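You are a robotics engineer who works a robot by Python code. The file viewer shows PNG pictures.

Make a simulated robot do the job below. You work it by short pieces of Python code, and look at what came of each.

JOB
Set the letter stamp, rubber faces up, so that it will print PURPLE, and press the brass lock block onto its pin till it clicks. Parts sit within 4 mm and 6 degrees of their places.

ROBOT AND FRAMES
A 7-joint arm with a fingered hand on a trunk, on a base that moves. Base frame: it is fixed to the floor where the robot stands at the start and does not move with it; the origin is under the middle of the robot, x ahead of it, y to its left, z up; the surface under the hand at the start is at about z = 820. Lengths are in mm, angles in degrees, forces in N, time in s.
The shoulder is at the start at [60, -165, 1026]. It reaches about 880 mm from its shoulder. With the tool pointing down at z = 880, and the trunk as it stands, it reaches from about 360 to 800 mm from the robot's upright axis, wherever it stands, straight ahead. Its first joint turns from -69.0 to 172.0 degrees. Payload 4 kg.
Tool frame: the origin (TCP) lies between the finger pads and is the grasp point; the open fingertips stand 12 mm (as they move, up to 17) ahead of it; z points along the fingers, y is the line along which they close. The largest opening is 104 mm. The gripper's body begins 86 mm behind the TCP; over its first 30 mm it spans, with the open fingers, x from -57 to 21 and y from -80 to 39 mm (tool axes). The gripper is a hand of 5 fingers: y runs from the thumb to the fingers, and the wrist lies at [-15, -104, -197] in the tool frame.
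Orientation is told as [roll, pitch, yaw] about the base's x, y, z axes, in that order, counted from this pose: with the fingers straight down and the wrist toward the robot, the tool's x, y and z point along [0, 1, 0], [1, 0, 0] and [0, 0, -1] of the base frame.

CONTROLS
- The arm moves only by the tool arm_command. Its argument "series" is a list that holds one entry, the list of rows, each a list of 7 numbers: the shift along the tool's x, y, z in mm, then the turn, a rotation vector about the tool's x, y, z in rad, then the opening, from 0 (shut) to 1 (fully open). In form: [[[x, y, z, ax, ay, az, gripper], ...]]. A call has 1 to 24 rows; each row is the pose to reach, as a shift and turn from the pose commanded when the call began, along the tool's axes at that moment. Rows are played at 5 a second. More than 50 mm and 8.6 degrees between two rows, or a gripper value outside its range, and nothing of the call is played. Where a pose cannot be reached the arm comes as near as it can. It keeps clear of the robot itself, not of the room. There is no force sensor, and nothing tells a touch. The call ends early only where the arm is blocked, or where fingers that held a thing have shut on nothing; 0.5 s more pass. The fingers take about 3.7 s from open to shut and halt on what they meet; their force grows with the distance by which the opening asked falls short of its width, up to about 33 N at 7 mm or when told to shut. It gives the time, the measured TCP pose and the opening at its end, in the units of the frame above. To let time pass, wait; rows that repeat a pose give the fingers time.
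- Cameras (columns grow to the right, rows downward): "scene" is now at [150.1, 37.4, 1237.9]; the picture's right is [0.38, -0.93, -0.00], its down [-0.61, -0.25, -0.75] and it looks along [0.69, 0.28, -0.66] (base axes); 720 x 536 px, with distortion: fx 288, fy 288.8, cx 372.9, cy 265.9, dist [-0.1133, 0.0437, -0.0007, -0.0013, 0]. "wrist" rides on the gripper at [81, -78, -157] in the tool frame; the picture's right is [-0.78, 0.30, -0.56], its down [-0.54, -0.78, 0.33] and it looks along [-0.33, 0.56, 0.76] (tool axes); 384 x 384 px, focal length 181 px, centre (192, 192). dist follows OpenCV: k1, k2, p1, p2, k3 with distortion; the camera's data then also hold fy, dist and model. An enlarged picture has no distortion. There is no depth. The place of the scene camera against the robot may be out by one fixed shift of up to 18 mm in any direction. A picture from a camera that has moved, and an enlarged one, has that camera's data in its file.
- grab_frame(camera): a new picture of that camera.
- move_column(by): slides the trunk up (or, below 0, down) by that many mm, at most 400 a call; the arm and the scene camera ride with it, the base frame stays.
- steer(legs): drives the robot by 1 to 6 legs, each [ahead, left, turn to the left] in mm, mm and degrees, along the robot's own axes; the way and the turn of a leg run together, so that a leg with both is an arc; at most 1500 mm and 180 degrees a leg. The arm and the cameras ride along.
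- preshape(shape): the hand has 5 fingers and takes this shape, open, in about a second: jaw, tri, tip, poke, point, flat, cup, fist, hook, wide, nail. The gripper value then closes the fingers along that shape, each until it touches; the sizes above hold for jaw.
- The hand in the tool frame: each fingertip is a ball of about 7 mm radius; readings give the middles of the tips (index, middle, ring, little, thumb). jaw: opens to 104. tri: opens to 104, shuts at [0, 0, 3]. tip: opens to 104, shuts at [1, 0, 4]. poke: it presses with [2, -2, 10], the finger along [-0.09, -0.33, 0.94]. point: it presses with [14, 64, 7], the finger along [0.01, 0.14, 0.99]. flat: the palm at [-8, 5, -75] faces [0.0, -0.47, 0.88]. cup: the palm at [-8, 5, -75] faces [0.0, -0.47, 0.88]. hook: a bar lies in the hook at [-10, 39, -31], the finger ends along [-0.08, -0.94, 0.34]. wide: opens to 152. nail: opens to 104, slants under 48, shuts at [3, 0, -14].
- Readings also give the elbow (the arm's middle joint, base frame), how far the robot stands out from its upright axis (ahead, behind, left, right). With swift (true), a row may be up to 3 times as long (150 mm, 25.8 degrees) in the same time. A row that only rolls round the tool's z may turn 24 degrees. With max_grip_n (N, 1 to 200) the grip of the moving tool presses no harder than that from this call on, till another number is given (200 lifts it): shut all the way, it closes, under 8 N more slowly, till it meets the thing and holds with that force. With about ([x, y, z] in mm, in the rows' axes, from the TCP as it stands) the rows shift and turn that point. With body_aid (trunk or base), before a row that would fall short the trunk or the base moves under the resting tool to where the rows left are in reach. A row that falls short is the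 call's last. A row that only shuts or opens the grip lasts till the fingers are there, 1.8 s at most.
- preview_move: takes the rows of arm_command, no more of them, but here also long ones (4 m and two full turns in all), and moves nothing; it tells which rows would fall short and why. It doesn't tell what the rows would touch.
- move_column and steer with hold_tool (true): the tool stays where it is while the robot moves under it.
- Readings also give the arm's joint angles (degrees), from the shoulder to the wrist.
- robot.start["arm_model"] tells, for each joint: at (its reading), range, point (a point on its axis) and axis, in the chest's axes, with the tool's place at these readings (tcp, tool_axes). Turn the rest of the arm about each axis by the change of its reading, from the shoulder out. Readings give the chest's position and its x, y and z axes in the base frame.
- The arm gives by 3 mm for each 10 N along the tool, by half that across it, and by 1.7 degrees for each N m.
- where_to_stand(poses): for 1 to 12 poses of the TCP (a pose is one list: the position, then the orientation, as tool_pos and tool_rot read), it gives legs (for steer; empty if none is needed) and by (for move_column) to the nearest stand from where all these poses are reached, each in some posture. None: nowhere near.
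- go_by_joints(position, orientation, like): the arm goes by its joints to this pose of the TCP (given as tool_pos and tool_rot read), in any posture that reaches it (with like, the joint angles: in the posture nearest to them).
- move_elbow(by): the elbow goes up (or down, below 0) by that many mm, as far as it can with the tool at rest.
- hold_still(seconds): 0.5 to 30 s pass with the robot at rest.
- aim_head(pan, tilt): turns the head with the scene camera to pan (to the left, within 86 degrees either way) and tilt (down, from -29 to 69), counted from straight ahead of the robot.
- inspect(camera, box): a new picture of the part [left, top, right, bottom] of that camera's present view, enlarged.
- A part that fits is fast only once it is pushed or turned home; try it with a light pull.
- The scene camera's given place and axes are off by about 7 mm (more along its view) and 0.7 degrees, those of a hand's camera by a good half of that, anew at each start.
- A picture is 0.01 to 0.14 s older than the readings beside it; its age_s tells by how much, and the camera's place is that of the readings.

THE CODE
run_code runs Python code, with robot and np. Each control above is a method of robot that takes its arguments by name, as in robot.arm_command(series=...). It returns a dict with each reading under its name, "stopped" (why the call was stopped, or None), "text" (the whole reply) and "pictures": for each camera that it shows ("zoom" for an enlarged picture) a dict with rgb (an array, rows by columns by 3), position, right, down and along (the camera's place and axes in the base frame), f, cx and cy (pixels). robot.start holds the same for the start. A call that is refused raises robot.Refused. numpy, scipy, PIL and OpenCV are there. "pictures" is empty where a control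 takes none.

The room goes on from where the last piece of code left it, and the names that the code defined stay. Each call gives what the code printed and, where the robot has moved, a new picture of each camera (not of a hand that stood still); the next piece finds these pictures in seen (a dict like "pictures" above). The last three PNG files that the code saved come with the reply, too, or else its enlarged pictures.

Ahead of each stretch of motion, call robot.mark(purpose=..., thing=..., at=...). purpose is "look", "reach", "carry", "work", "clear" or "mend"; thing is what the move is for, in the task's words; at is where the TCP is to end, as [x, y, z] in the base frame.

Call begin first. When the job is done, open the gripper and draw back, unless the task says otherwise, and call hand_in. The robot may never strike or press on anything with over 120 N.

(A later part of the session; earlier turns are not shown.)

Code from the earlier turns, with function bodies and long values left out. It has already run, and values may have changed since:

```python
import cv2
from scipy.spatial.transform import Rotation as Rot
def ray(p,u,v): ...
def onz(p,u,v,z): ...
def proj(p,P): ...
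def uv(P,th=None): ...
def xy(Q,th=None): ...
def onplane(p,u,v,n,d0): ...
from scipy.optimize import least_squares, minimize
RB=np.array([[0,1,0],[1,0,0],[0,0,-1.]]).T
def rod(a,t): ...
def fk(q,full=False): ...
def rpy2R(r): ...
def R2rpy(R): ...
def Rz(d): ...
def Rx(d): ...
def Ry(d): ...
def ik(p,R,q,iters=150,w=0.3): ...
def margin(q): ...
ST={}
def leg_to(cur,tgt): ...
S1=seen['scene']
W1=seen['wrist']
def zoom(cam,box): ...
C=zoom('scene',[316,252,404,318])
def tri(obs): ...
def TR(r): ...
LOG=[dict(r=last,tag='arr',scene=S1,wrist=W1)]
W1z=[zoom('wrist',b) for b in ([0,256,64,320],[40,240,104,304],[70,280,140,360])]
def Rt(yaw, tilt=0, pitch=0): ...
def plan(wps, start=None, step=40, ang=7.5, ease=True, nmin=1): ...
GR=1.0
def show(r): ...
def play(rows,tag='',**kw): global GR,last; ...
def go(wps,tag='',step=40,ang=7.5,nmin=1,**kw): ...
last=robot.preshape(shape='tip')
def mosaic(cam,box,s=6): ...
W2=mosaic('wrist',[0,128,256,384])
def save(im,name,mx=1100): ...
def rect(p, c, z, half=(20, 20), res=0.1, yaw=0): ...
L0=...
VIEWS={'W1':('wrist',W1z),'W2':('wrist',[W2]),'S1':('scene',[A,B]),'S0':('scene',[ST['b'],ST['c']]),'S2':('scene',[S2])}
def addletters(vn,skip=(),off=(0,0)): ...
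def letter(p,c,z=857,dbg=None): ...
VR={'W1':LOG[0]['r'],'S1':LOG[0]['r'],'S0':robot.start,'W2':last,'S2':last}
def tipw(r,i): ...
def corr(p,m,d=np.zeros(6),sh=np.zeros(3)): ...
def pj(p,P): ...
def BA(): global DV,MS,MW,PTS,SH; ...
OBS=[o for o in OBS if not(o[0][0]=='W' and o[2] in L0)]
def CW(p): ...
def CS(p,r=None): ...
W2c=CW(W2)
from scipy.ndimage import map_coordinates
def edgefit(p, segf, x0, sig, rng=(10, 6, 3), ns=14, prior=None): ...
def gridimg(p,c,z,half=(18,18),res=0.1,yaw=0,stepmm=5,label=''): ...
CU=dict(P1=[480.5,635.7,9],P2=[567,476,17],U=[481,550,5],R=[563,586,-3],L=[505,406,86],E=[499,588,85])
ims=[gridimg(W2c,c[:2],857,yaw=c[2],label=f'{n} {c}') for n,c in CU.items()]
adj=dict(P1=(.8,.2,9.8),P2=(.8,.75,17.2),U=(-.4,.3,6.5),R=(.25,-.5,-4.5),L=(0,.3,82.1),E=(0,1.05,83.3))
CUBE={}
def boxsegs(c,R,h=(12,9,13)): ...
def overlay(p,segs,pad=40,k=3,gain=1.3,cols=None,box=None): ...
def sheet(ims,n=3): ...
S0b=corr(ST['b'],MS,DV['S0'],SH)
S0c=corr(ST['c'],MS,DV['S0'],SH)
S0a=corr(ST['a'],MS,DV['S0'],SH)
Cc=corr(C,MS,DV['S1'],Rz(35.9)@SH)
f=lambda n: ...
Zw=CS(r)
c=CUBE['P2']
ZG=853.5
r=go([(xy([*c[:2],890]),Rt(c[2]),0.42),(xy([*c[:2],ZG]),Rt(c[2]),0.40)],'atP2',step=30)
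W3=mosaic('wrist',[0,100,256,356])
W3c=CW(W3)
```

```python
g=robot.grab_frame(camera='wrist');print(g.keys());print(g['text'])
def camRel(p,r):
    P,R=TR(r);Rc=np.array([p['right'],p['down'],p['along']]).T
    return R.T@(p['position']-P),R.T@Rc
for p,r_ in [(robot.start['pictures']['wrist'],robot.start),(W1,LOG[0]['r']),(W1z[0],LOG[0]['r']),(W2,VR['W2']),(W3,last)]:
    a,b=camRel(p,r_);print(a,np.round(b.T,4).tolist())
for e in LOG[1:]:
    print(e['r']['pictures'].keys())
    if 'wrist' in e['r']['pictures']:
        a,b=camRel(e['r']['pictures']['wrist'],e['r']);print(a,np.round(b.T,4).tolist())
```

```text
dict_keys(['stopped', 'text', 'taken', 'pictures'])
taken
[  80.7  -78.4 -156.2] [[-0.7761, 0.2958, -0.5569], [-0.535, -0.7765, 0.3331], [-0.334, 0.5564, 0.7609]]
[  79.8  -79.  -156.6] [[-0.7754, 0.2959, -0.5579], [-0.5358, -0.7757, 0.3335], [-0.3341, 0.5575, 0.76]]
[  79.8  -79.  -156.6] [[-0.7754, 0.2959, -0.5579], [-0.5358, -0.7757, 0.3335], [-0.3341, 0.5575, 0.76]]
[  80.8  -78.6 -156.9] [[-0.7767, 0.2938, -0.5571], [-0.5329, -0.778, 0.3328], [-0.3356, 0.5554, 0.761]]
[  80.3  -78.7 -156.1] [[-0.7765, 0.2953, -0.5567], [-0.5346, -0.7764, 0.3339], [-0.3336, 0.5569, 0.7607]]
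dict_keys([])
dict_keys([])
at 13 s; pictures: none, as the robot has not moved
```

```python
VIEWS['W3']=('wrist',[W3]);VR['W3']=last
addletters('W3',skip=('N','P1'),off=(-8,-24))
BA()
W3c=CW(W3);W2c=CW(W2)
ZL=np.mean([PTS[n][2] for n in L0]);print(ZL)
def topsegs(x,z):
    c=xy([x[0],x[1],z]);R=Rz(15+x[2]);q=[c+R@np.array([a*11.4,b*8.4,0]) for a,b in [(1,1),(1,-1),(-1,-1),(-1,1)]]
    return [[q[i],q[(i+1)%4]] for i in range(4)]
OLD=dict(P1=(483.5,635.1),P2=(570.2,476.0),U=(481.3,550.3),R=(563.1,586.6),L=(507.8,403.2),E=(499.8,588.0))
COFF={n:CUBE[n][:2]-OLD[n] for n in OLD}
for n in OLD: CUBE[n][:2]=uv(PTS[n])[:2]+COFF[n];print(n,CUBE[n])
c=CUBE['P2'];ZG=ZL-4.5
tg=xy([*c[:2],ZG])-Rt(c[2])@[0.5,-0.4,0]
rows=plan([(tg,Rt(c[2]),0.36)]);rows+=[rows[-1][:6]+[0.3],rows[-1][:6]+[0.0]]
r=play(rows,'gripP2',max_grip_n=12);print(r['text'])
W4=mosaic('wrist',[128,164,256,292]);save(overlay(CW(W4),boxsegs(xy([*c[:2],ZL-15.4]),Rz(15+c[2])),130,2),'a.png')
```

```text
W3 E [499.1 584.2 857. ] 159
W3 U [480.8 546.7 857. ] 130
W3 S [494.2 470.7 857. ] 134
W3 L [507.2 400.  857. ] 101
W3 B [558.6 616.3 857. ] 183
W3 R [562.  582.7 857. ] 162
W3 F [556.9 516.3 857. ] 124
W3 P2 [569.2 472.9 857. ] 136
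cost 12.39901633792619 225
MW [-1.26, -2.67, -1.13, 0.17, -0.23, 0.14] [0.79, 0.76, 1.46, 0.15, 0.16, 0.17]
MS [2.55, 2.51, -0.2, -0.63, 0.31, 0.49] [-1.8 -2.9  1. ]
W1 [-0.04, 0.03, 0.02, 0.02, 0.02, -0.04]
W2 [0.03, 0.04, -0.18, 0.02, -0.01, 0.08]
S1 [-0.01, 0.01, -0.01, 0.01, 0.05, -0.03]
S0 [0.56, -0.65, 0.04, -0.03, -0.07, -0.07]
S2 [-0.04, -0.0, -0.02, -0.01, 0.03, 0.01]
W3 [0.06, -0.04, 0.22, -0.02, -0.03, -0.03]
B [559.7 620.9 857.1] [1.2 0.8 1.4]
E [499.6 588.3 857. ] [1.2 0.8 1.4]
F [557.8 519.9 857. ] [1.2 0.7 1.4]
Hbl [417.7 593.4 856. ] [1.2 1.1 1.6]
Hbr [415.7 449.5 855.4] [1.2 0.9 1.5]
Hfl [377.8 594.5 855.3] [1.2 1.1 1.6]
Hfr [374.5 449.3 855.3] [1.2 1.1 1.6]
L [507.6 403.2 857.1] [1.3 0.8 1.4]
N [552.9 421.9 856.9] [1.3 0.7 1.4]
P1 [483.3 635.7 857.1] [1.2 0.9 1.4]
P2 [570.1 476.2 857. ] [1.2 0.7 1.4]
R [563.1 587.  857. ] [1.2 0.7 1.4]
S [494.6 474.  857. ] [1.2 0.7 1.4]
U [481.1 550.5 857.1] [1.1 0.8 1.4]
floorbl [410.4 586.1 844.6] [1.2 1.1 1.6]
pin [398.2 577.3 851.9] [1.2 1.1 1.6]
plBR [406.5 414.4 824.1] [1.2 0.9 1.5]
plFR [383.6 414.3 823.3] [1.3 1.1 1.6]
tip W2 [-4.   0.2]
tip W2 [1.8 0.8]
tip S1 [-1.9 -0.7]
tip S1 [ 4.8 -2.6]
tip S1 [-1.9  0.8]
857.0366781484385
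P1 [481.1 636.6   9.8]
P2 [567.5 477.1  17.2]
U [480.3 550.5   6.5]
R [563.2 585.8  -4.5]
L [504.5 406.   82.1]
E [497.8 588.4  83.3]
t 15.4 uv [567.  474.7 853. ] rot [-0.1  0.  17.2] w 20.9 stopped None
 q [26.0, 27.7, -46.2, 101.6, 9.0, -75.8, 51.9] elbow [ 339.   143.3 1015.8] tips [[1.0, 15.7, 4.4], [-9.2, -4.3, -52.0], [-25.0, -7.0, -61.1], [-35.2, -7.6, -66.6], [-0.1, -17.8, 3.0]]
t: 15.4
tool_pos: [424.8, 605.3, 853.0]
tool_rot: [-0.1, 0.0, 32.2]
grip_width: 20.9
shape: tip
fingertips: [[1.0, 15.7, 4.4], [-9.2, -4.3, -52.0], [-25.0, -7.0, -61.1], [-35.2, -7.6, -66.6], [-0.1, -17.8, 3.0]]
joint angles: [26.0, 27.7, -46.2, 101.6, 9.0, -75.8, 51.9]
elbow: [290.4, 226.2, 1015.8]
joints allow a turn about the tool's z of: [90.0, -210.0]
trunk travel left (down, up): [-781.0, 129.0]
robot x, y, heading: [-60.2, 356.0, 35.9]
stands out: [585.0, 240.0, 240.0, 390.0]
chest position: [-57.3, 353.8, 1284.9]
chest axes: [[0.8099, 0.5865, -0.0021], [-0.5865, 0.8099, 0.002], [0.0029, -0.0004, 1.0]]
head pan, tilt: [0.0, 62.0]
at 15 s; pictures: scene, wrist, a.png
```

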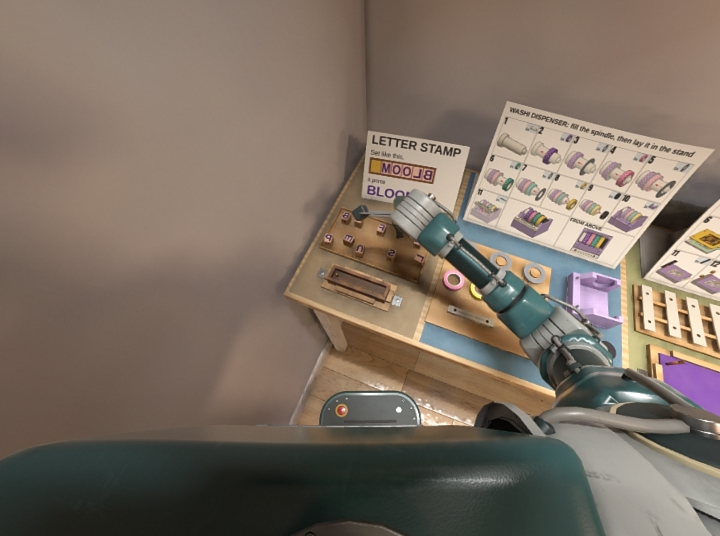

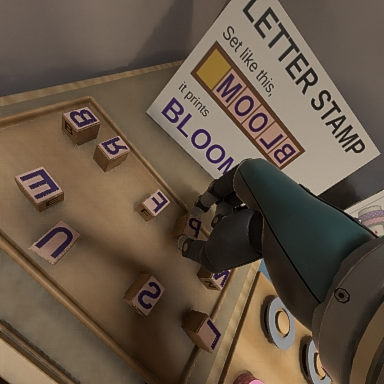

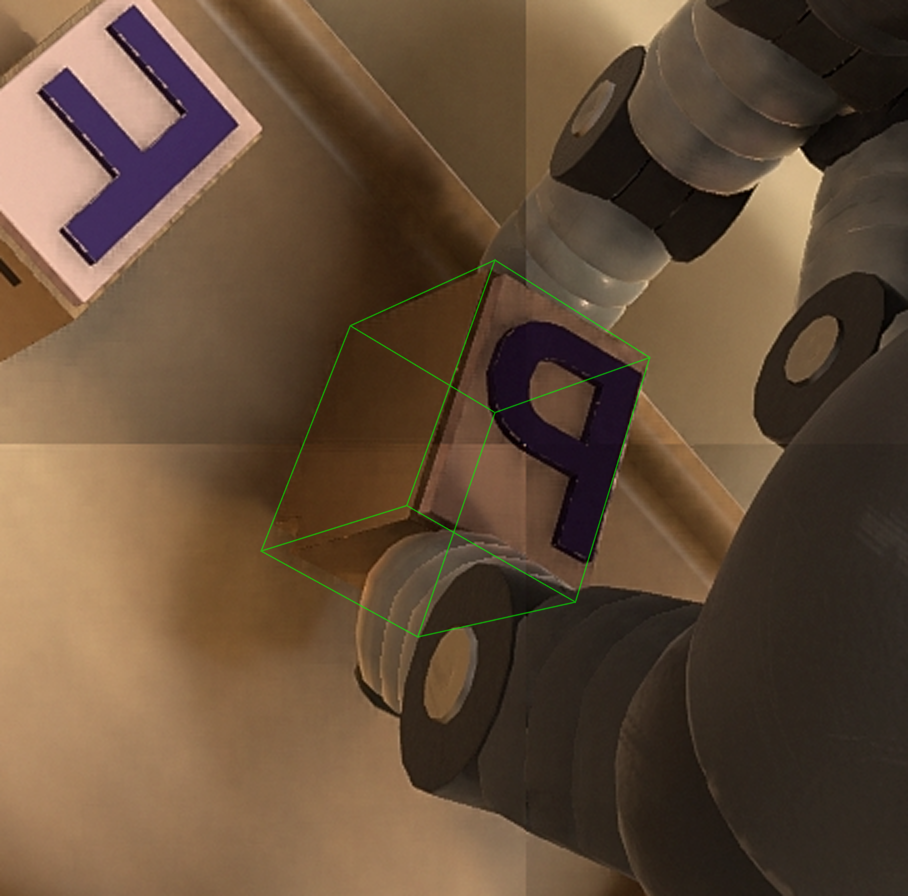

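```python
HOLD=np.array([396.5,521.8,-1.15]);ZTOP=855.5
def slot(k,dv=0): # k=0 is the rightmost place
    return HOLD[:2]+(Rz(HOLD[2])@[0,-64.1+9.1+18.1*k+dv,0])[:2]
s=slot(0,2.5)
robot.mark(purpose='carry',thing='letter P',at=xy([*s,869]).tolist())
p,R=TR(last);off=Rt(HOLD[2])@[1.5,-0.8,0]
r=go([(p+[0,0,38],R,0),(xy([520,474,908]),Rt(12),0),(xy([*s,900])-off+xy([25,0,0]),Rt(HOLD[2]),0),(xy([*s,887])-off,Rt(HOLD[2]),0)],'overS0',step=35)
W5=mosaic('wrist',[0,36,256,356]);W5c=CW(W5);save(W5['rgb'],'a.png',1300)
S5=zoom('scene',[316,230,436,320]);save(S5['rgb'],'b.png')
```

```text
t 18.1 uv [395.3 467.2 887.3] rot [ 0.  -0.3 -1.2] w 20.4 stopped None
 q [13.0, 21.1, -56.2, 126.0, -14.9, -107.6, 74.0] elbow [263.6 154.9 973.7] tips [[1.0, 15.7, 4.4], [-9.1, -2.5, -58.9], [-25.1, -4.9, -65.8], [-37.7, -5.6, -70.0], [1.1, -17.3, 3.0]]
at 18 s; pictures: scene, wrist, a.png, b.png
```

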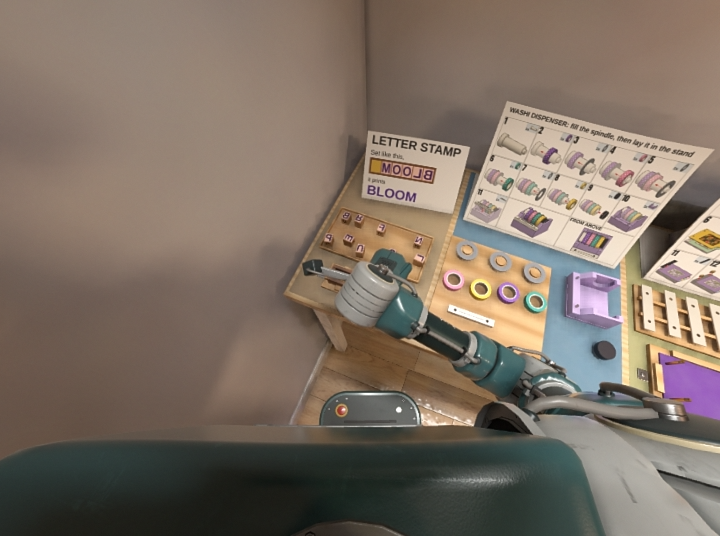

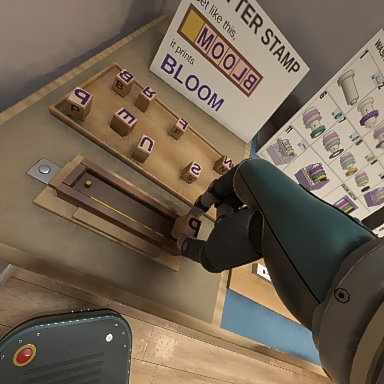

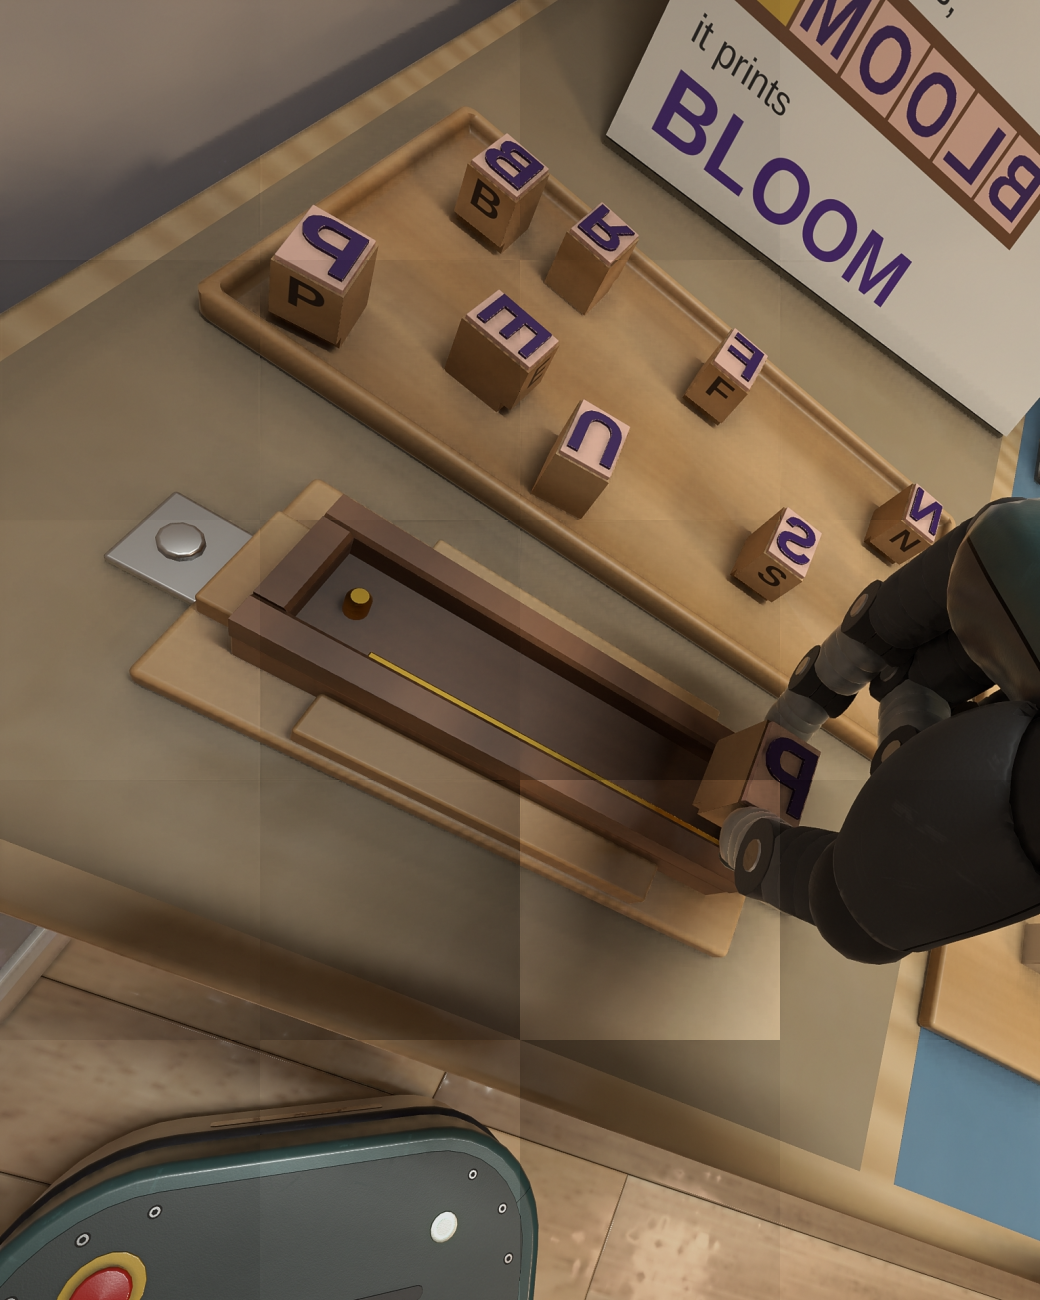

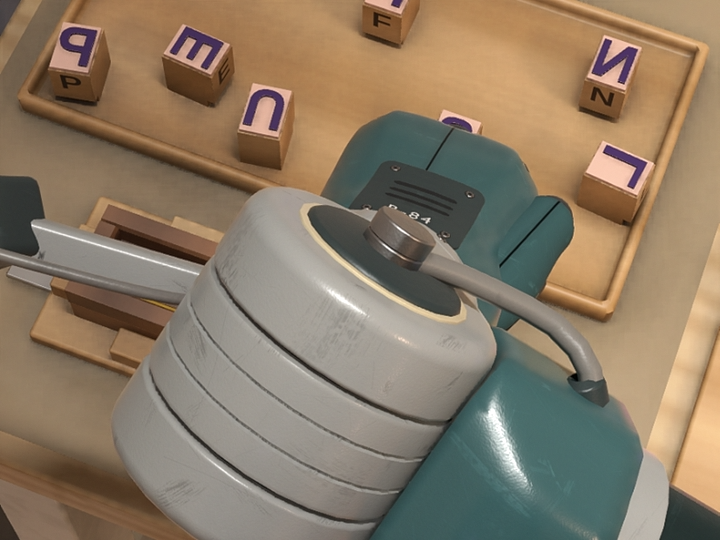

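```python
VIEWS['W5']=('wrist',[W5]);VR['W5']=last
addletters('W5',skip=('N','P2','L'),off=(-8,-24))
k=1920/1300
OBS+=[('W5',W5,'Hbl',np.array((344,494))*k),('W5',W5,'Hfl',np.array((229.5,620))*k),('W5',W5,'pin',np.array((360,596.5))*k)]
BA()
W5c=CW(W5);ZL=np.mean([PTS[n][2] for n in L0])
CP,CR=np.array([80.5,-78.6,-156.5]),np.array([[-0.7762,0.2952,-0.5571],[-0.5346,-0.7767,0.3333],[-0.3343,0.5565,0.7607]]).T
def tcp_of(p):
    Rc=np.array([p['right'],p['down'],p['along']]).T;R=Rot.from_matrix(Rc@CR.T).as_matrix();return np.array(p['position'])-R@CP,R
# held cube: frame (fwd, left, up) of the hand; x = centre of the body's top (fwd,left,up) from the TCP, then turns about fwd,left,up
def heldpose(p,x):
    P,R=tcp_of(p);H=R@RB.T
    return P+H@x[:3],H@Rot.from_rotvec(np.radians(x[3:])).as_matrix()
def heldsegs(p,x,flip=False):
    c,R=heldpose(p,x);zb,zf=(-22,-26) if flip else (-26,-22);a,b=(8,-12) if flip else (12,-8)
    S=[[(12,9,0),(12,9,zb)],[(a,9,-26),(b,9,-26)],[(-12,9,0),(-12,9,zf)],
       [(11.5,8.5,1.5),(-11.5,8.5,1.5)],[(11.5,8.5,1.5),(11.5,-8.5,1.5)],[(11.5,-8.5,1.5),(-11.5,-8.5,1.5)],[(-11.5,8.5,1.5),(-11.5,3,1.5)]]
    return np.array(S,float)@R.T+c
x,e=edgefit(W5c,lambda x:heldsegs(W5,x),[-.8,2,1.6,0,0,0],[1,2,.2,5,5,5]);print(x,e)
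save(sheet([overlay(W5c,heldsegs(W5,x),25,3,2),overlay(W5c,heldsegs(W5,x)[:1]*0+xy([300,0,0]),25,3,2,box=[1000,1035,1235,1245])],2),'a.png',1500)
save(gridimg(W5c,HOLD[:2],ZL-1.5,(30,85),.13,HOLD[2]),'b.png',1400)
c,R=heldpose(W5,x);print(uv(c),uv(c+R@[0,0,-26]),Rot.from_matrix(Rz(-15)@R).as_euler('xyz',degrees=True))
```

```text
W5 P1 [480.6 629.5 857. ] 147
W5 E [496.9 582.8 857. ] 158
W5 U [478.7 545.4 857. ] 134
W5 S [492.1 469.7 857. ] 139
W5 B [555.9 615.  857. ] 184
W5 R [559.3 581.4 857. ] 163
W5 F [554.5 515.3 857. ] 126
cost 16.92973206703776 251
MW [-1.34, -2.23, -2.2, 0.28, -0.22, 0.03] [0.76, 0.69, 1.35, 0.13, 0.14, 0.13]
MS [4.62, 2.89, 2.81, -0.57, 0.18, 0.34] [-4.  -2.8  3.5]
W1 [-0.11, 0.02, -0.01, 0.01, 0.06, -0.03]
W2 [0.12, -0.06, -0.31, -0.02, -0.02, 0.08]
S1 [-0.03, -0.02, -0.03, 0.01, 0.04, -0.01]
S0 [0.98, -0.44, 0.06, -0.02, -0.05, -0.12]
S2 [-0.04, 0.0, -0.0, -0.0, 0.02, 0.02]
W3 [0.27, -0.14, 0.12, -0.04, -0.05, -0.02]
W5 [-0.22, 0.23, 0.25, 0.04, -0.01, -0.02]
B [558.8 620.7 857.7] [1.1 0.7 1.4]
E [498.9 588.  857.7] [1.  0.7 1.4]
F [557.3 519.8 857.7] [1.1 0.6 1.4]
Hbl [417.1 592.6 856.9] [1.  0.8 1.4]
Hbr [415.4 449.  856. ] [1.1 0.8 1.4]
Hfl [376.8 593.2 856.3] [1.  0.8 1.5]
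Hfr [374.1 448.5 856. ] [1.1 0.9 1.5]
L [507.4 403.  857.8] [1.2 0.7 1.3]
N [552.6 421.8 857.6] [1.3 0.7 1.4]
P1 [482.4 635.2 857.8] [1.  0.7 1.4]
P2 [569.7 476.1 857.7] [1.2 0.7 1.4]
R [562.3 586.8 857.7] [1.1 0.7 1.4]
S [494.2 473.7 857.6] [1.1 0.7 1.3]
U [480.4 550.2 857.8] [1.  0.7 1.4]
floorbl [409.7 585.3 845.3] [1.  0.9 1.5]
pin [397.3 576.  853. ] [1.  0.8 1.4]
plBR [406.4 413.9 824.7] [1.2 0.8 1.4]
plFR [383.4 413.6 824. ] [1.2 1.  1.6]
tip W2 [-4.1 -0.1]
tip W2 [ 1.8 -1.9]
tip S1 [-2.5 -1.5]
tip S1 [ 5.7 -2.3]
tip S1 [-1.1  1.1]
[-0.6  1.8  1.7  0.1  1.2  0.6] 0.4890438242240018
[395.1 468.2 888.4] [394.6 468.3 862.4] [ 0.1  1.  -0.6]
at 18 s; pictures: a.png, b.png
```

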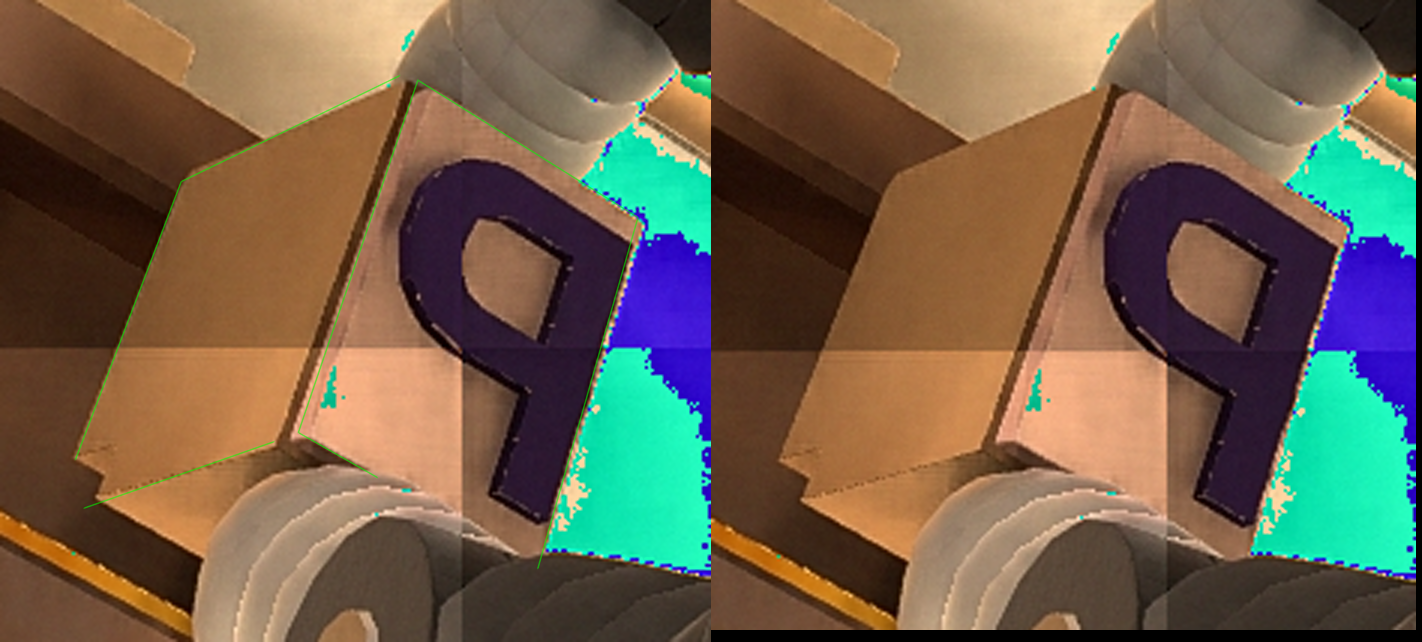

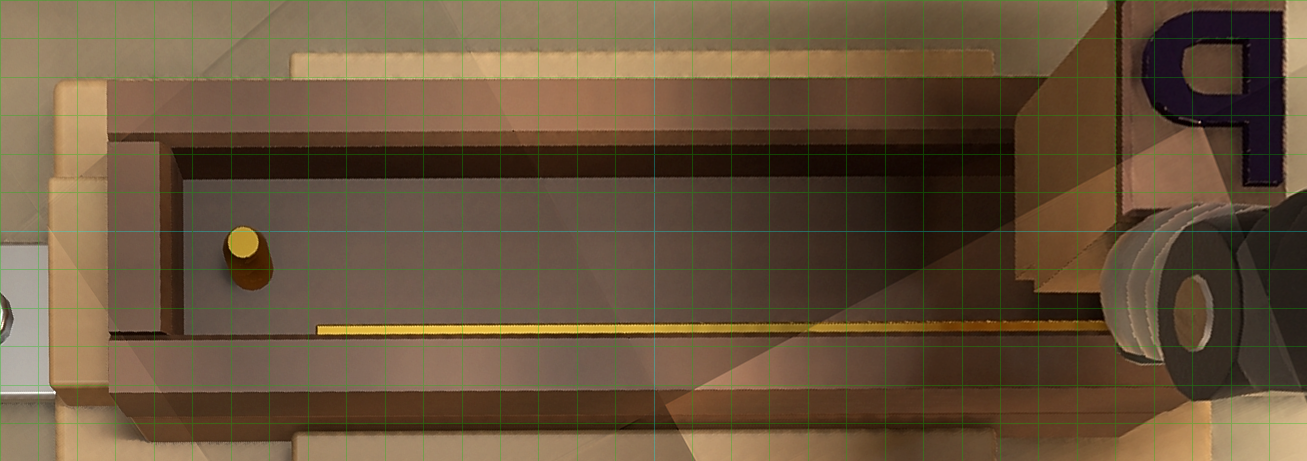

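```python
XH=x.copy()
def nudge(d,rot=(0,0,0),g=None,n=2,tag='',**kw):
    # shift d and turn rot (deg) in table axes from the commanded pose
    p,R=TR(last);dl=R.T@xy(d);rv=R.T@xy(np.radians(rot));g=GR if g is None else g
    return play([list(map(float,np.r_[dl*(i+1)/n,rv*(i+1)/n,g])) for i in range(n)],tag,**kw)
r=nudge([0.5,0,-6.5],rot=(0,-.5,-.2))
pu=uv(r['tool_pos'])
if abs(pu[0]-396.0)<1.0 and pu[1]>465.3:
    r=nudge([396.0-pu[0],0,-7.5],n=3)
W6=mosaic('wrist',[40,130,232,322]);W6c=CW(W6)
x,e=edgefit(W6c,lambda x:heldsegs(W6,x),XH,[1,2,.2,5,5,5]);print(x,e)
c,R=heldpose(W6,x);print(uv(c),uv(c+R@[0,0,-26]),Rot.from_matrix(Rz(-15)@R).as_euler('xyz',degrees=True))
save(np.clip(W6['rgb']*1.4,0,255).astype(np.uint8),'a.png',1200)
```

```text
t 18.9 uv [395.1 467.9 880.2] rot [ 0.1 -0.5 -1.2] w 20.4 stopped None
 q [13.1, 21.7, -57.3, 125.1, -15.0, -106.4, 75.4] elbow [266.8 150.5 975.6] tips [[1.0, 15.7, 4.4], [-9.1, -2.5, -58.9], [-25.1, -4.9, -65.8], [-37.7, -5.6, -70.0], [1.1, -17.3, 3.0]]
t 19.8 uv [395.2 468.4 872.2] rot [ 0.3 -0.6 -1.2] w 20.4 stopped None
 q [12.6, 21.9, -57.3, 124.1, -15.2, -105.0, 75.8] elbow [265.3 148.6 974.3] tips [[1.0, 15.7, 4.4], [-9.1, -2.5, -58.9], [-25.1, -4.9, -65.8], [-37.7, -5.6, -70.0], [1.1, -17.3, 3.0]]
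[-0.7  1.8  1.8  0.1  1.2  0.4] 0.4665992183826603
[394.9 468.7 874.5] [394.6 468.8 848.5] [ 0.3  0.7 -0.9]
at 20 s; pictures: scene, wrist, a.png
```

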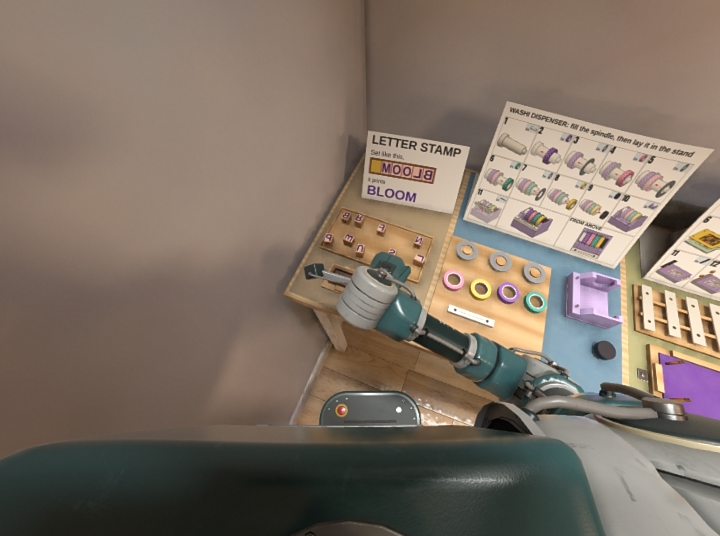

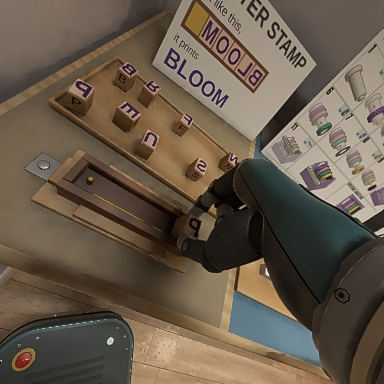

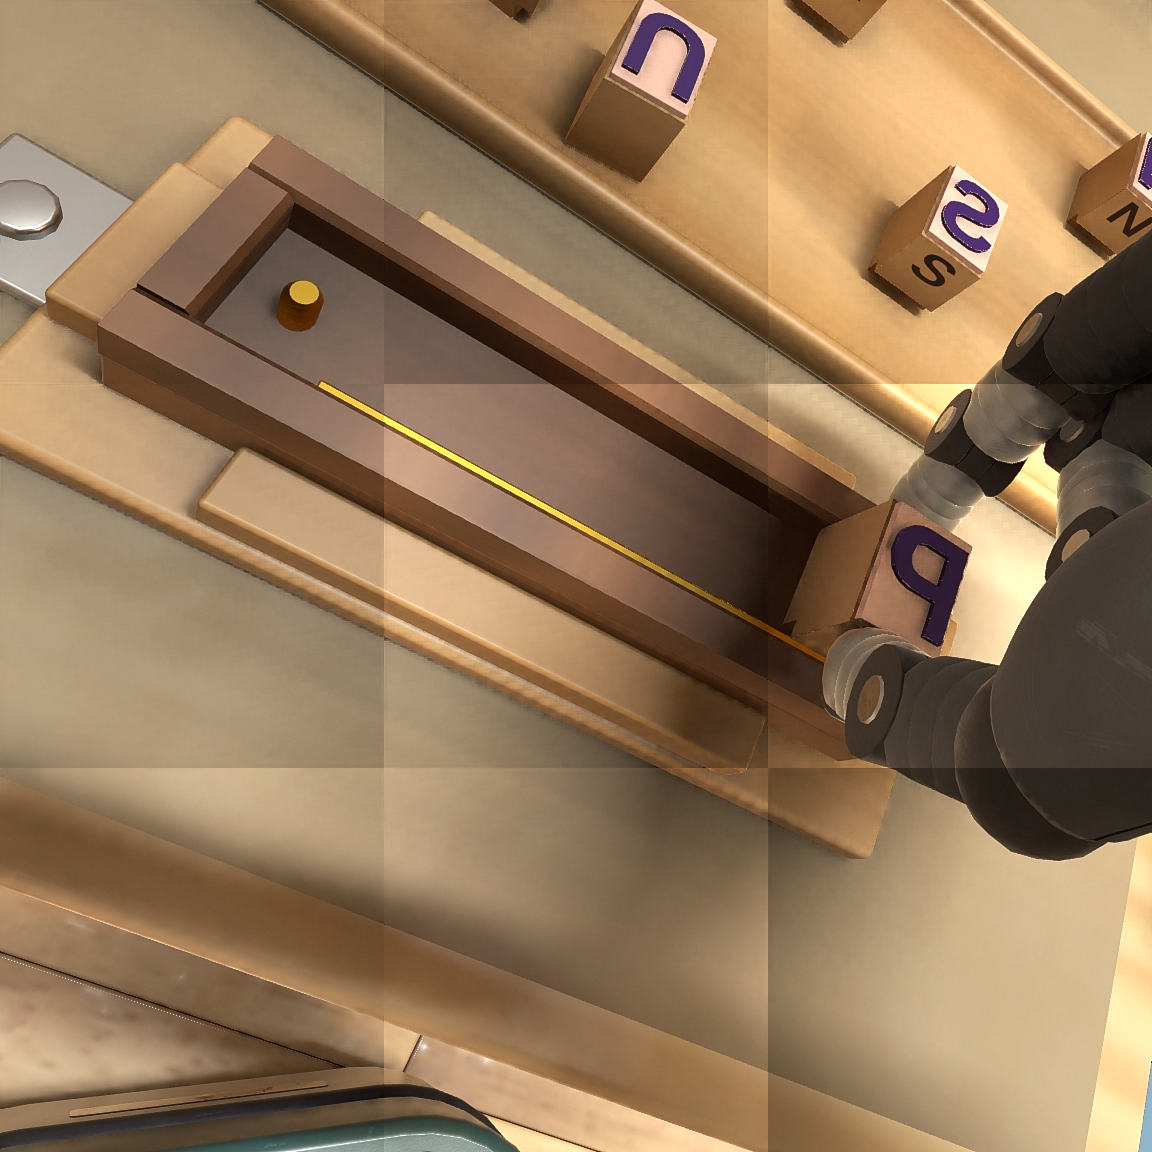

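```python
HOLD=np.array([396.0,520.6,-0.9]);ZTOP=856.2;ZFL=845.3
def held(x0=None,flip=False,box=(40,130,232,322),name='a.png',sig=[1,2,.3,5,5,5]):
    global WH,WHc,XH
    WH=mosaic('wrist',list(box));WHc=CW(WH)
    x,e=edgefit(WHc,lambda x:heldsegs(WH,x,flip),XH if x0 is None else x0,sig);XH=x
    c,R=heldpose(WH,x);ang=Rot.from_matrix(Rz(-15)@R@Rz(180 if flip else 0)).as_euler('xyz',degrees=True)
    print('in hand',x,round(e,2),'top',uv(c),'bottom',uv(c+R@[0,0,-26]),'ang',ang)
    save(overlay(WHc,heldsegs(WH,x,flip),90,2,1.4),name,1200)
    return uv(c),uv(c+R@[0,0,-26]),ang
r=nudge([0,-2.9,-2.9],n=3)
held();print(slot(0))
```

```text
t 20.6 uv [397.4 467.  870.7] rot [ 0.1 -0.6 -1.2] w 20.4 stopped None
 q [12.3, 22.3, -57.2, 124.0, -15.2, -104.4, 76.0] elbow [262.3 149.  972.1] tips [[1.0, 15.7, 4.4], [-9.1, -2.5, -58.9], [-25.1, -4.9, -65.8], [-37.7, -5.6, -70.0], [1.1, -17.3, 3.0]]
in hand [-0.7  1.9  1.9  0.4  1.4  0.3] 0.41 top [395.7 468.4 872. ] bottom [395.2 468.6 846. ] ang [ 0.6  1.  -0.8]
[395.1 465.6]
at 21 s; pictures: scene, wrist, a.png
```

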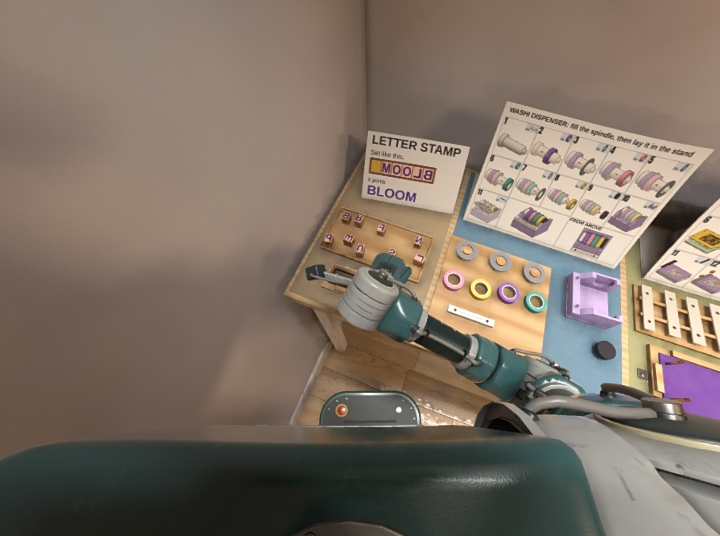

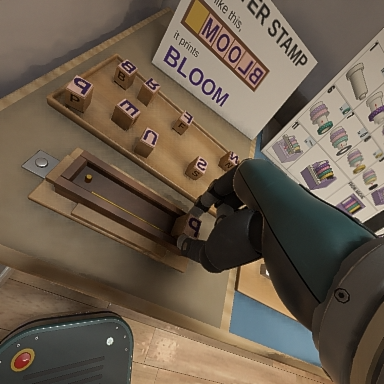

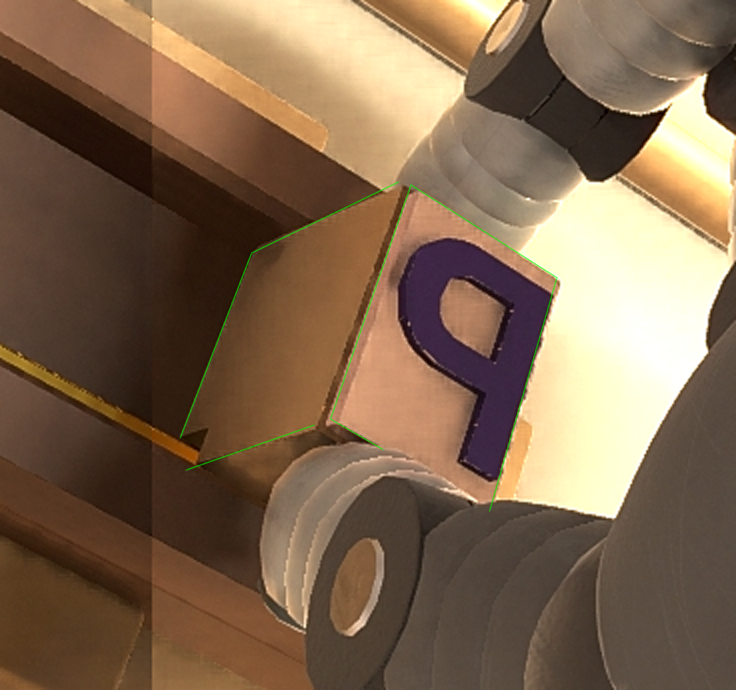

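```python
def holdsegs(x,vr=(-35,70),left=True,right=False):
    S=[[(a,vr[0],0),(a,(vr[0]+vr[1])/2,0)] for a in (20.35,-20.35,13.4,-13.4)]+[[(a,(vr[0]+vr[1])/2,0),(a,vr[1] if abs(a)>15 else min(vr[1],62),0)] for a in (20.35,-20.35,13.4,-13.4)]
    if left: S+=[[(-20,72.15,0),(20,72.15,0)],[(-12,65.2,0),(12,65.2,0)]]
    if right: S+=[[(-20,-72.15,0),(20,-72.15,0)],[(-12,-65.2,0),(12,-65.2,0)]]
    return xy(np.array(S,float)@Rz(x[3]).T+x[:3])
def holder(pc,name='b.png',**k):
    x,e=edgefit(pc,lambda x:holdsegs(x,**k),[*HOLD[:2],ZTOP,HOLD[2]],[1.5,1.5,.08,.5],rng=(9,5,3))
    if name: save(overlay(pc,holdsegs(x,**k),60,1,1.4),name,1200)
    print('holder',np.round(x,2).tolist(),round(e,2));return x
def rel(h,P): return Rz(-h[3])@(np.array(P)-h[:3])
for w,wc in [(W5,W5c),(W6,W6c),(WH,WHc)]:
    h=holder(wc);x,e=edgefit(wc,lambda x:heldsegs(w,x),XH,[1,2,.2,5,5,5]);c,R=heldpose(w,x)
    print('rel top',rel(h,uv(c)),'bottom',rel(h,uv(c+R@[0,0,-26])),'U letter',letter(wc,uv(PTS['U'])[:2],ZL)[0]-uv(PTS['U']))
```

```text
holder [396.4, 520.86, 855.53, -0.83] 0.49
rel top [ -0.7 -52.5  33.2] bottom [ -1.2 -52.4   7.2] U letter [-0.1 -0.3 -0.1]
holder [395.36, 520.26, 855.41, -0.91] 0.51
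rel top [  0.3 -51.5  19.2] bottom [ -0.  -51.4  -6.8] U letter [-1.3 -1.1 -0.1]
holder [395.86, 521.69, 855.48, -0.63] 0.5
Traceback (most recent call last):
  File "code26", line 14, in <module>
    print('rel top',rel(h,uv(c)),'bottom',rel(h,uv(c+R@[0,0,-26])),'U letter',letter(wc,uv(PTS['U'])[:2],ZL)[0]-uv(PTS['U']))
                                                                              ~~~~~~~~~~~~~~~~~~~~~~~~~~~~~~^^^
TypeError: 'NoneType' object is not subscriptable
at 21 s; pictures: b.png
```

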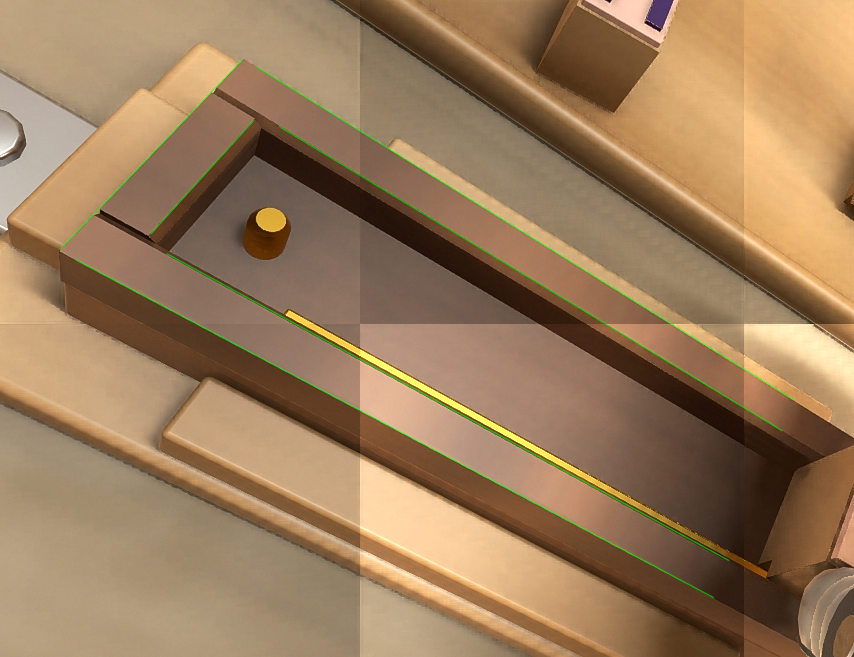

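```python
def state(flip=False,x0=None,box=(40,130,232,322),**k):
    t,b,ang=held(x0,flip,box);h=holder(WHc,name=None,**k);print('REL top',rel(h,t),'bottom',rel(h,b),'ang',ang-[0,0,h[3]]);return rel(h,t),rel(h,b),ang-[0,0,h[3]]
r=nudge([-0.4,-2.2,-0.8],n=2)
state()
```

```text
t 21.5 uv [396.5 464.5 869. ] rot [ 0.1 -0.6 -1.2] w 20.4 stopped None
 q [12.1, 22.6, -57.1, 124.1, -15.2, -104.2, 76.1] elbow [262.2 142.3 973.1] tips [[1.0, 15.7, 4.4], [-9.1, -2.5, -58.9], [-25.1, -4.9, -65.8], [-37.7, -5.6, -70.0], [1.1, -17.3, 3.0]]
in hand [-0.8  2.   2.1  0.5  1.2  0. ] 0.46 top [396.7 466.8 872.1] bottom [396.3 467.2 846.2] ang [ 0.7  0.7 -1. ]
holder [396.9, 521.74, 856.19, -0.5] 0.45
REL top [  0.2 -54.9  16. ] bottom [ -0.1 -54.6 -10. ] ang [ 0.7  0.7 -0.5]
at 22 s; pictures: scene, wrist, a.png
```

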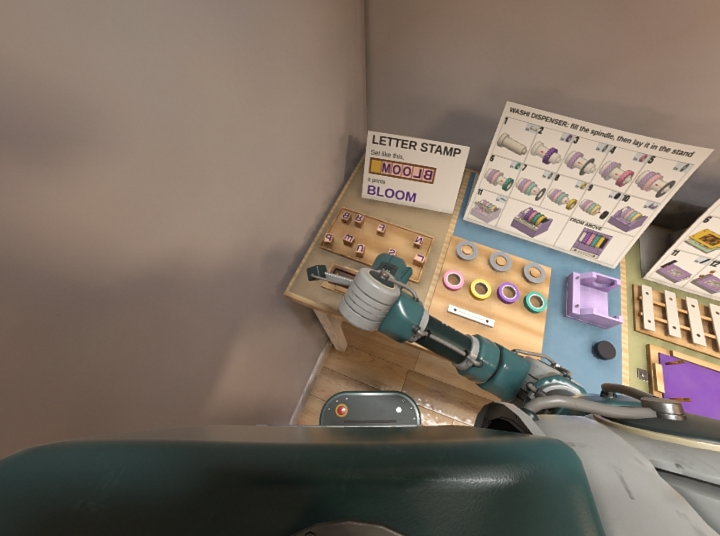

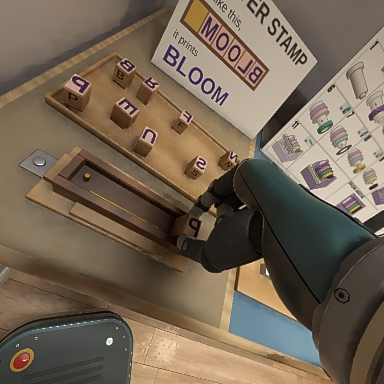

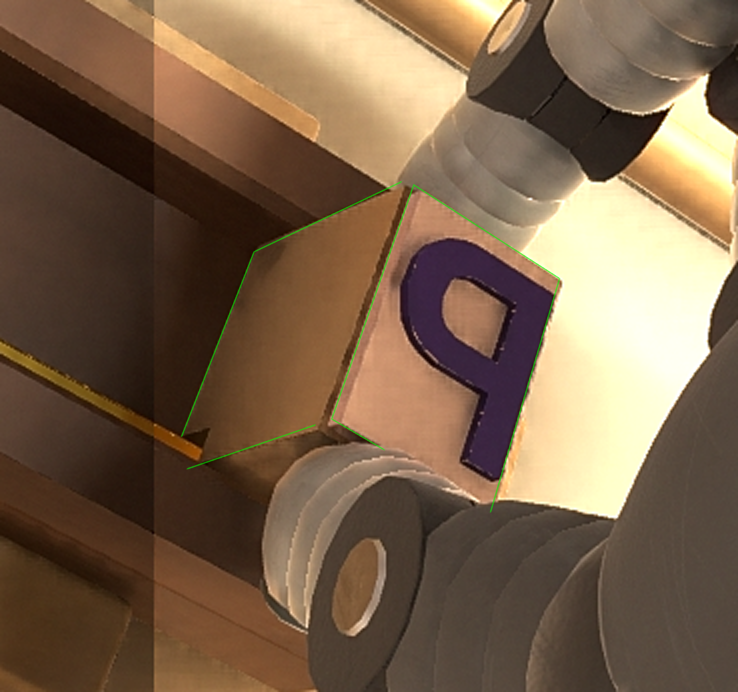

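```python
for n in OLD: CUBE[n][:2]=uv(PTS[n])[:2]+COFF[n]
ZG=853.0
def release_rows(g=0.42): return [[0,0,0,0,0,0,0.30],[0,0,0,0,0,0,g]]
def leave_and_reach(name,label,Rg,via=(),zg=None,g=0.40):
    global GR
    p,R=TR(last);c=CUBE[name];zg=ZG if zg is None else zg
    tg=xy([*c[:2],zg-3.7])-Rg@[0.8,-0.8,3.7]
    robot.mark(purpose='clear',thing=label[0],at=p.tolist())
    play([[0,0,0,0,0,0,g]],'open')
    robot.mark(purpose='reach',thing=label[1],at=tg.tolist())
    p,R=TR(last)
    rows=plan([(p+[0,0,32],R,g)]+[(a,b,g) for a,b in via]+[(tg+[0,0,42],Rg,g),(tg+[0,0,4],Rg,g)],step=32,ang=8)
    print(len(rows),robot.preview_move(series=[rows])['text'].split('\n')[0])
    play(rows,'at'+name);print('aim',uv(tg));return tg
tg=leave_and_reach('U',('letter P','letter U'),Rt(6.5))
def check(name):
    global WH,WHc
    WH=mosaic('wrist',[128,164,256,292]);WHc=CW(WH);c=CUBE[name]
    save(overlay(WHc,boxsegs(xy([*c[:2],ZL-15.4]),Rz(15+c[2])),130,2),'a.png');print('cam tcp',uv(tcp_of(WH)[0]))
check('U')
save(zoom('scene',[316,230,436,320])['rgb'],'b.png')
```

```text
t 23.2 uv [396.4 464.5 868.7] rot [ 0.1 -0.6 -1.2] w 40.5 stopped None
 q [12.1, 22.6, -57.1, 124.1, -15.2, -104.2, 76.1] elbow [260.9 145.2 973.6] tips [[-0.3, 26.4, 4.6], [-8.7, -3.8, -48.2], [-24.8, -6.6, -56.4], [-35.9, -7.7, -62.2], [-0.4, -28.6, 2.7]]
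7 every row is in reach
t 25.1 uv [481.  547.6 858.4] rot [-0.1 -0.1  6.4] w 40.5 stopped None
 q [24.1, 13.8, -53.9, 103.8, -7.0, -92.9, 66.9] elbow [307.3 218.2 984.3] tips [[-0.3, 26.4, 4.6], [-8.7, -3.8, -48.2], [-25.4, -6.8, -54.9], [-36.5, -9.5, -61.3], [-0.4, -28.6, 2.7]]
aim [480.6 549.4 853. ]
cam tcp [481.7 548.5 857.9]
at 25 s; pictures: scene, wrist, a.png, b.png
```

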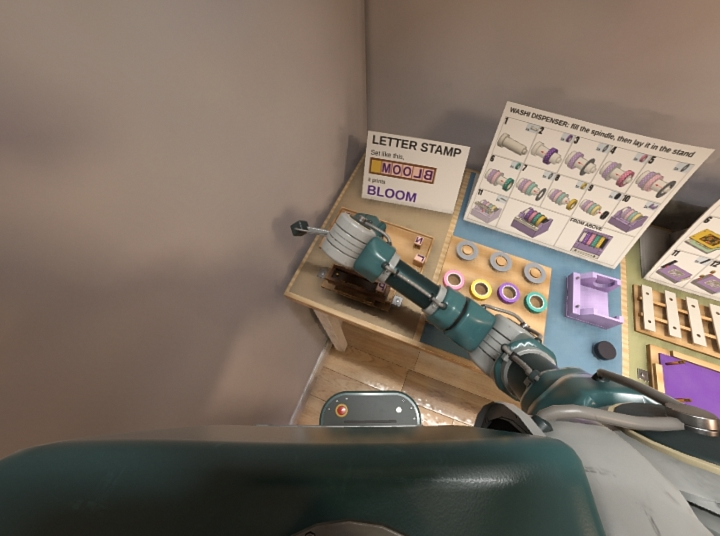

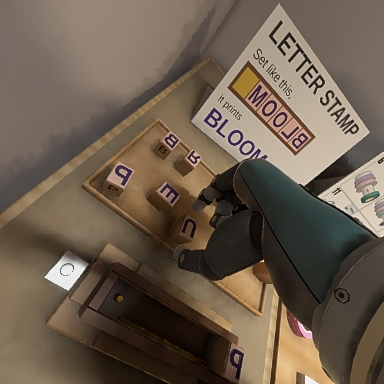

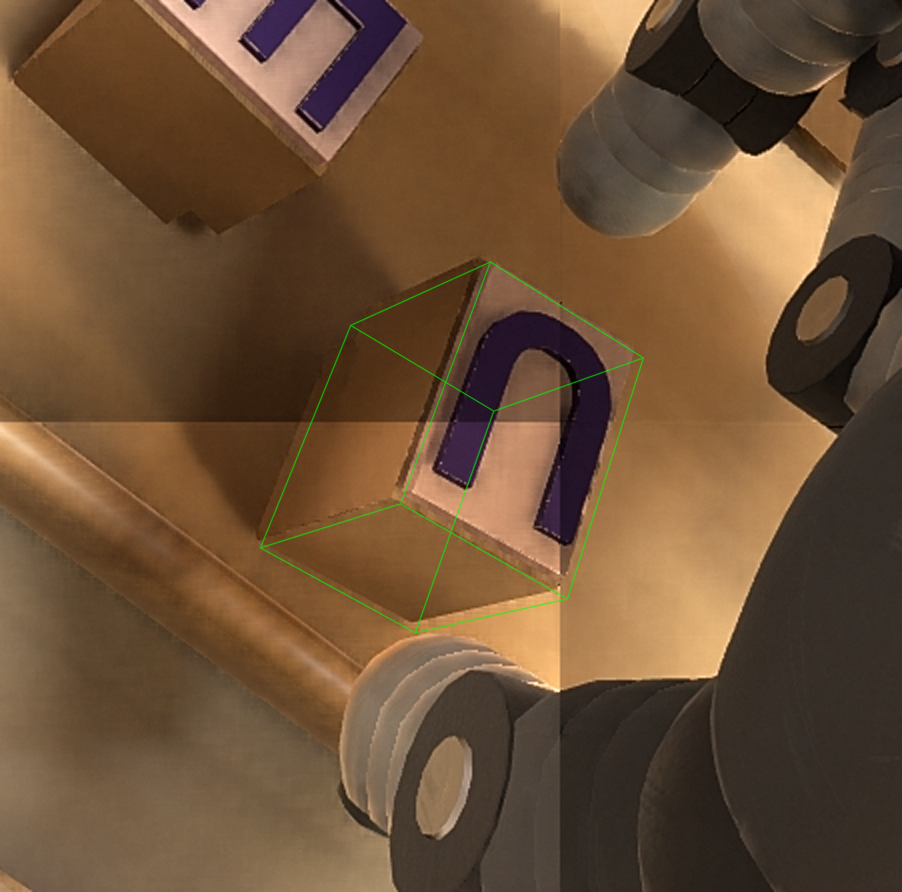

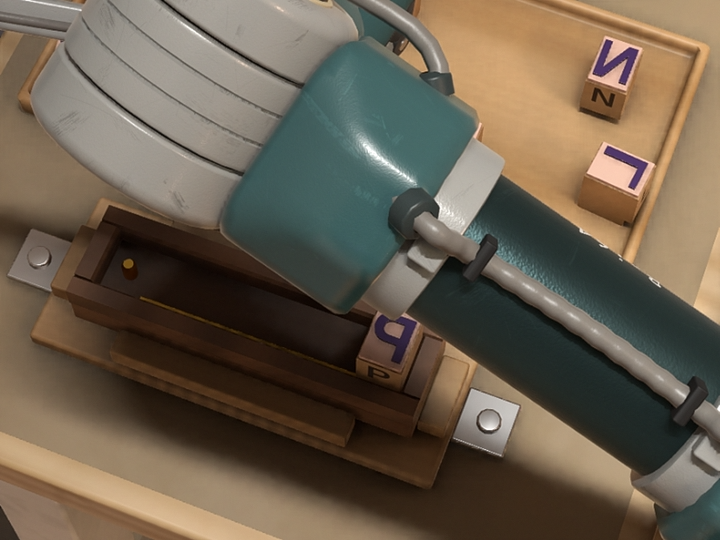

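```python
def here():
    return (np.array(last['tool_pos'])+tcp_of(WH)[0])/2
def grip(tg,extra=(0,0,0),N=12):
    p,R=TR(last);d=R.T@(tg+xy(extra)-here());d=list(map(float,d))
    return play([d+[0,0,0,0.37],d+[0,0,0,0.31],d+[0,0,0,0]],'grip',max_grip_n=N)
grip(tg,(0.3,0.3,0))
s=slot(1,3.0);p,R=TR(last);Rp=Rt(HOLD[2]+180);off=Rp@[1,-0.8,0]
wps=[(p+[0,0,35],R,0),(xy([470,540,908]),Rt(30),0),(xy([425,505,912]),Rt(105),0),(xy([*s,908])-off,Rt(170),0),(xy([*s,904])-off,Rp,0)]
rows=plan(wps,ang=8.4);print(len(rows))
print(robot.preview_move(series=[rows[::-2][::-1]])['text'])
held([-.8,1,2,0,0,0],flip=True,box=(128,164,256,292))
```

```text
t 27.2 uv [480.1 548.9 853.2] rot [-0.1 -0.1  6.4] w 19.7 stopped None
 q [23.8, 13.6, -54.1, 103.1, -7.3, -92.2, 67.2] elbow [307.8 217.3 984.9] tips [[1.6, 13.9, 3.9], [-8.1, -3.4, -53.1], [-24.7, -6.5, -62.5], [-35.4, -8.6, -67.3], [0.3, -17.9, 3.5]]
23
every row is in reach
fingertips at the last pose, as now bent (base frame): [[241.0, 570.0, 900.0], [257.0, 583.0, 958.0], [256.0, 600.0, 966.0], [255.0, 611.0, 971.0], [273.0, 579.0, 901.0]]
in hand [-0.7  0.6 -0.7  1.   2.1  3.2] 0.48 top [479.9 549.5 852.5] bottom [479.  549.8 826.6] ang [  -0.9   -2.  -170.4]
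at 27 s; pictures: scene, wrist, a.png
```

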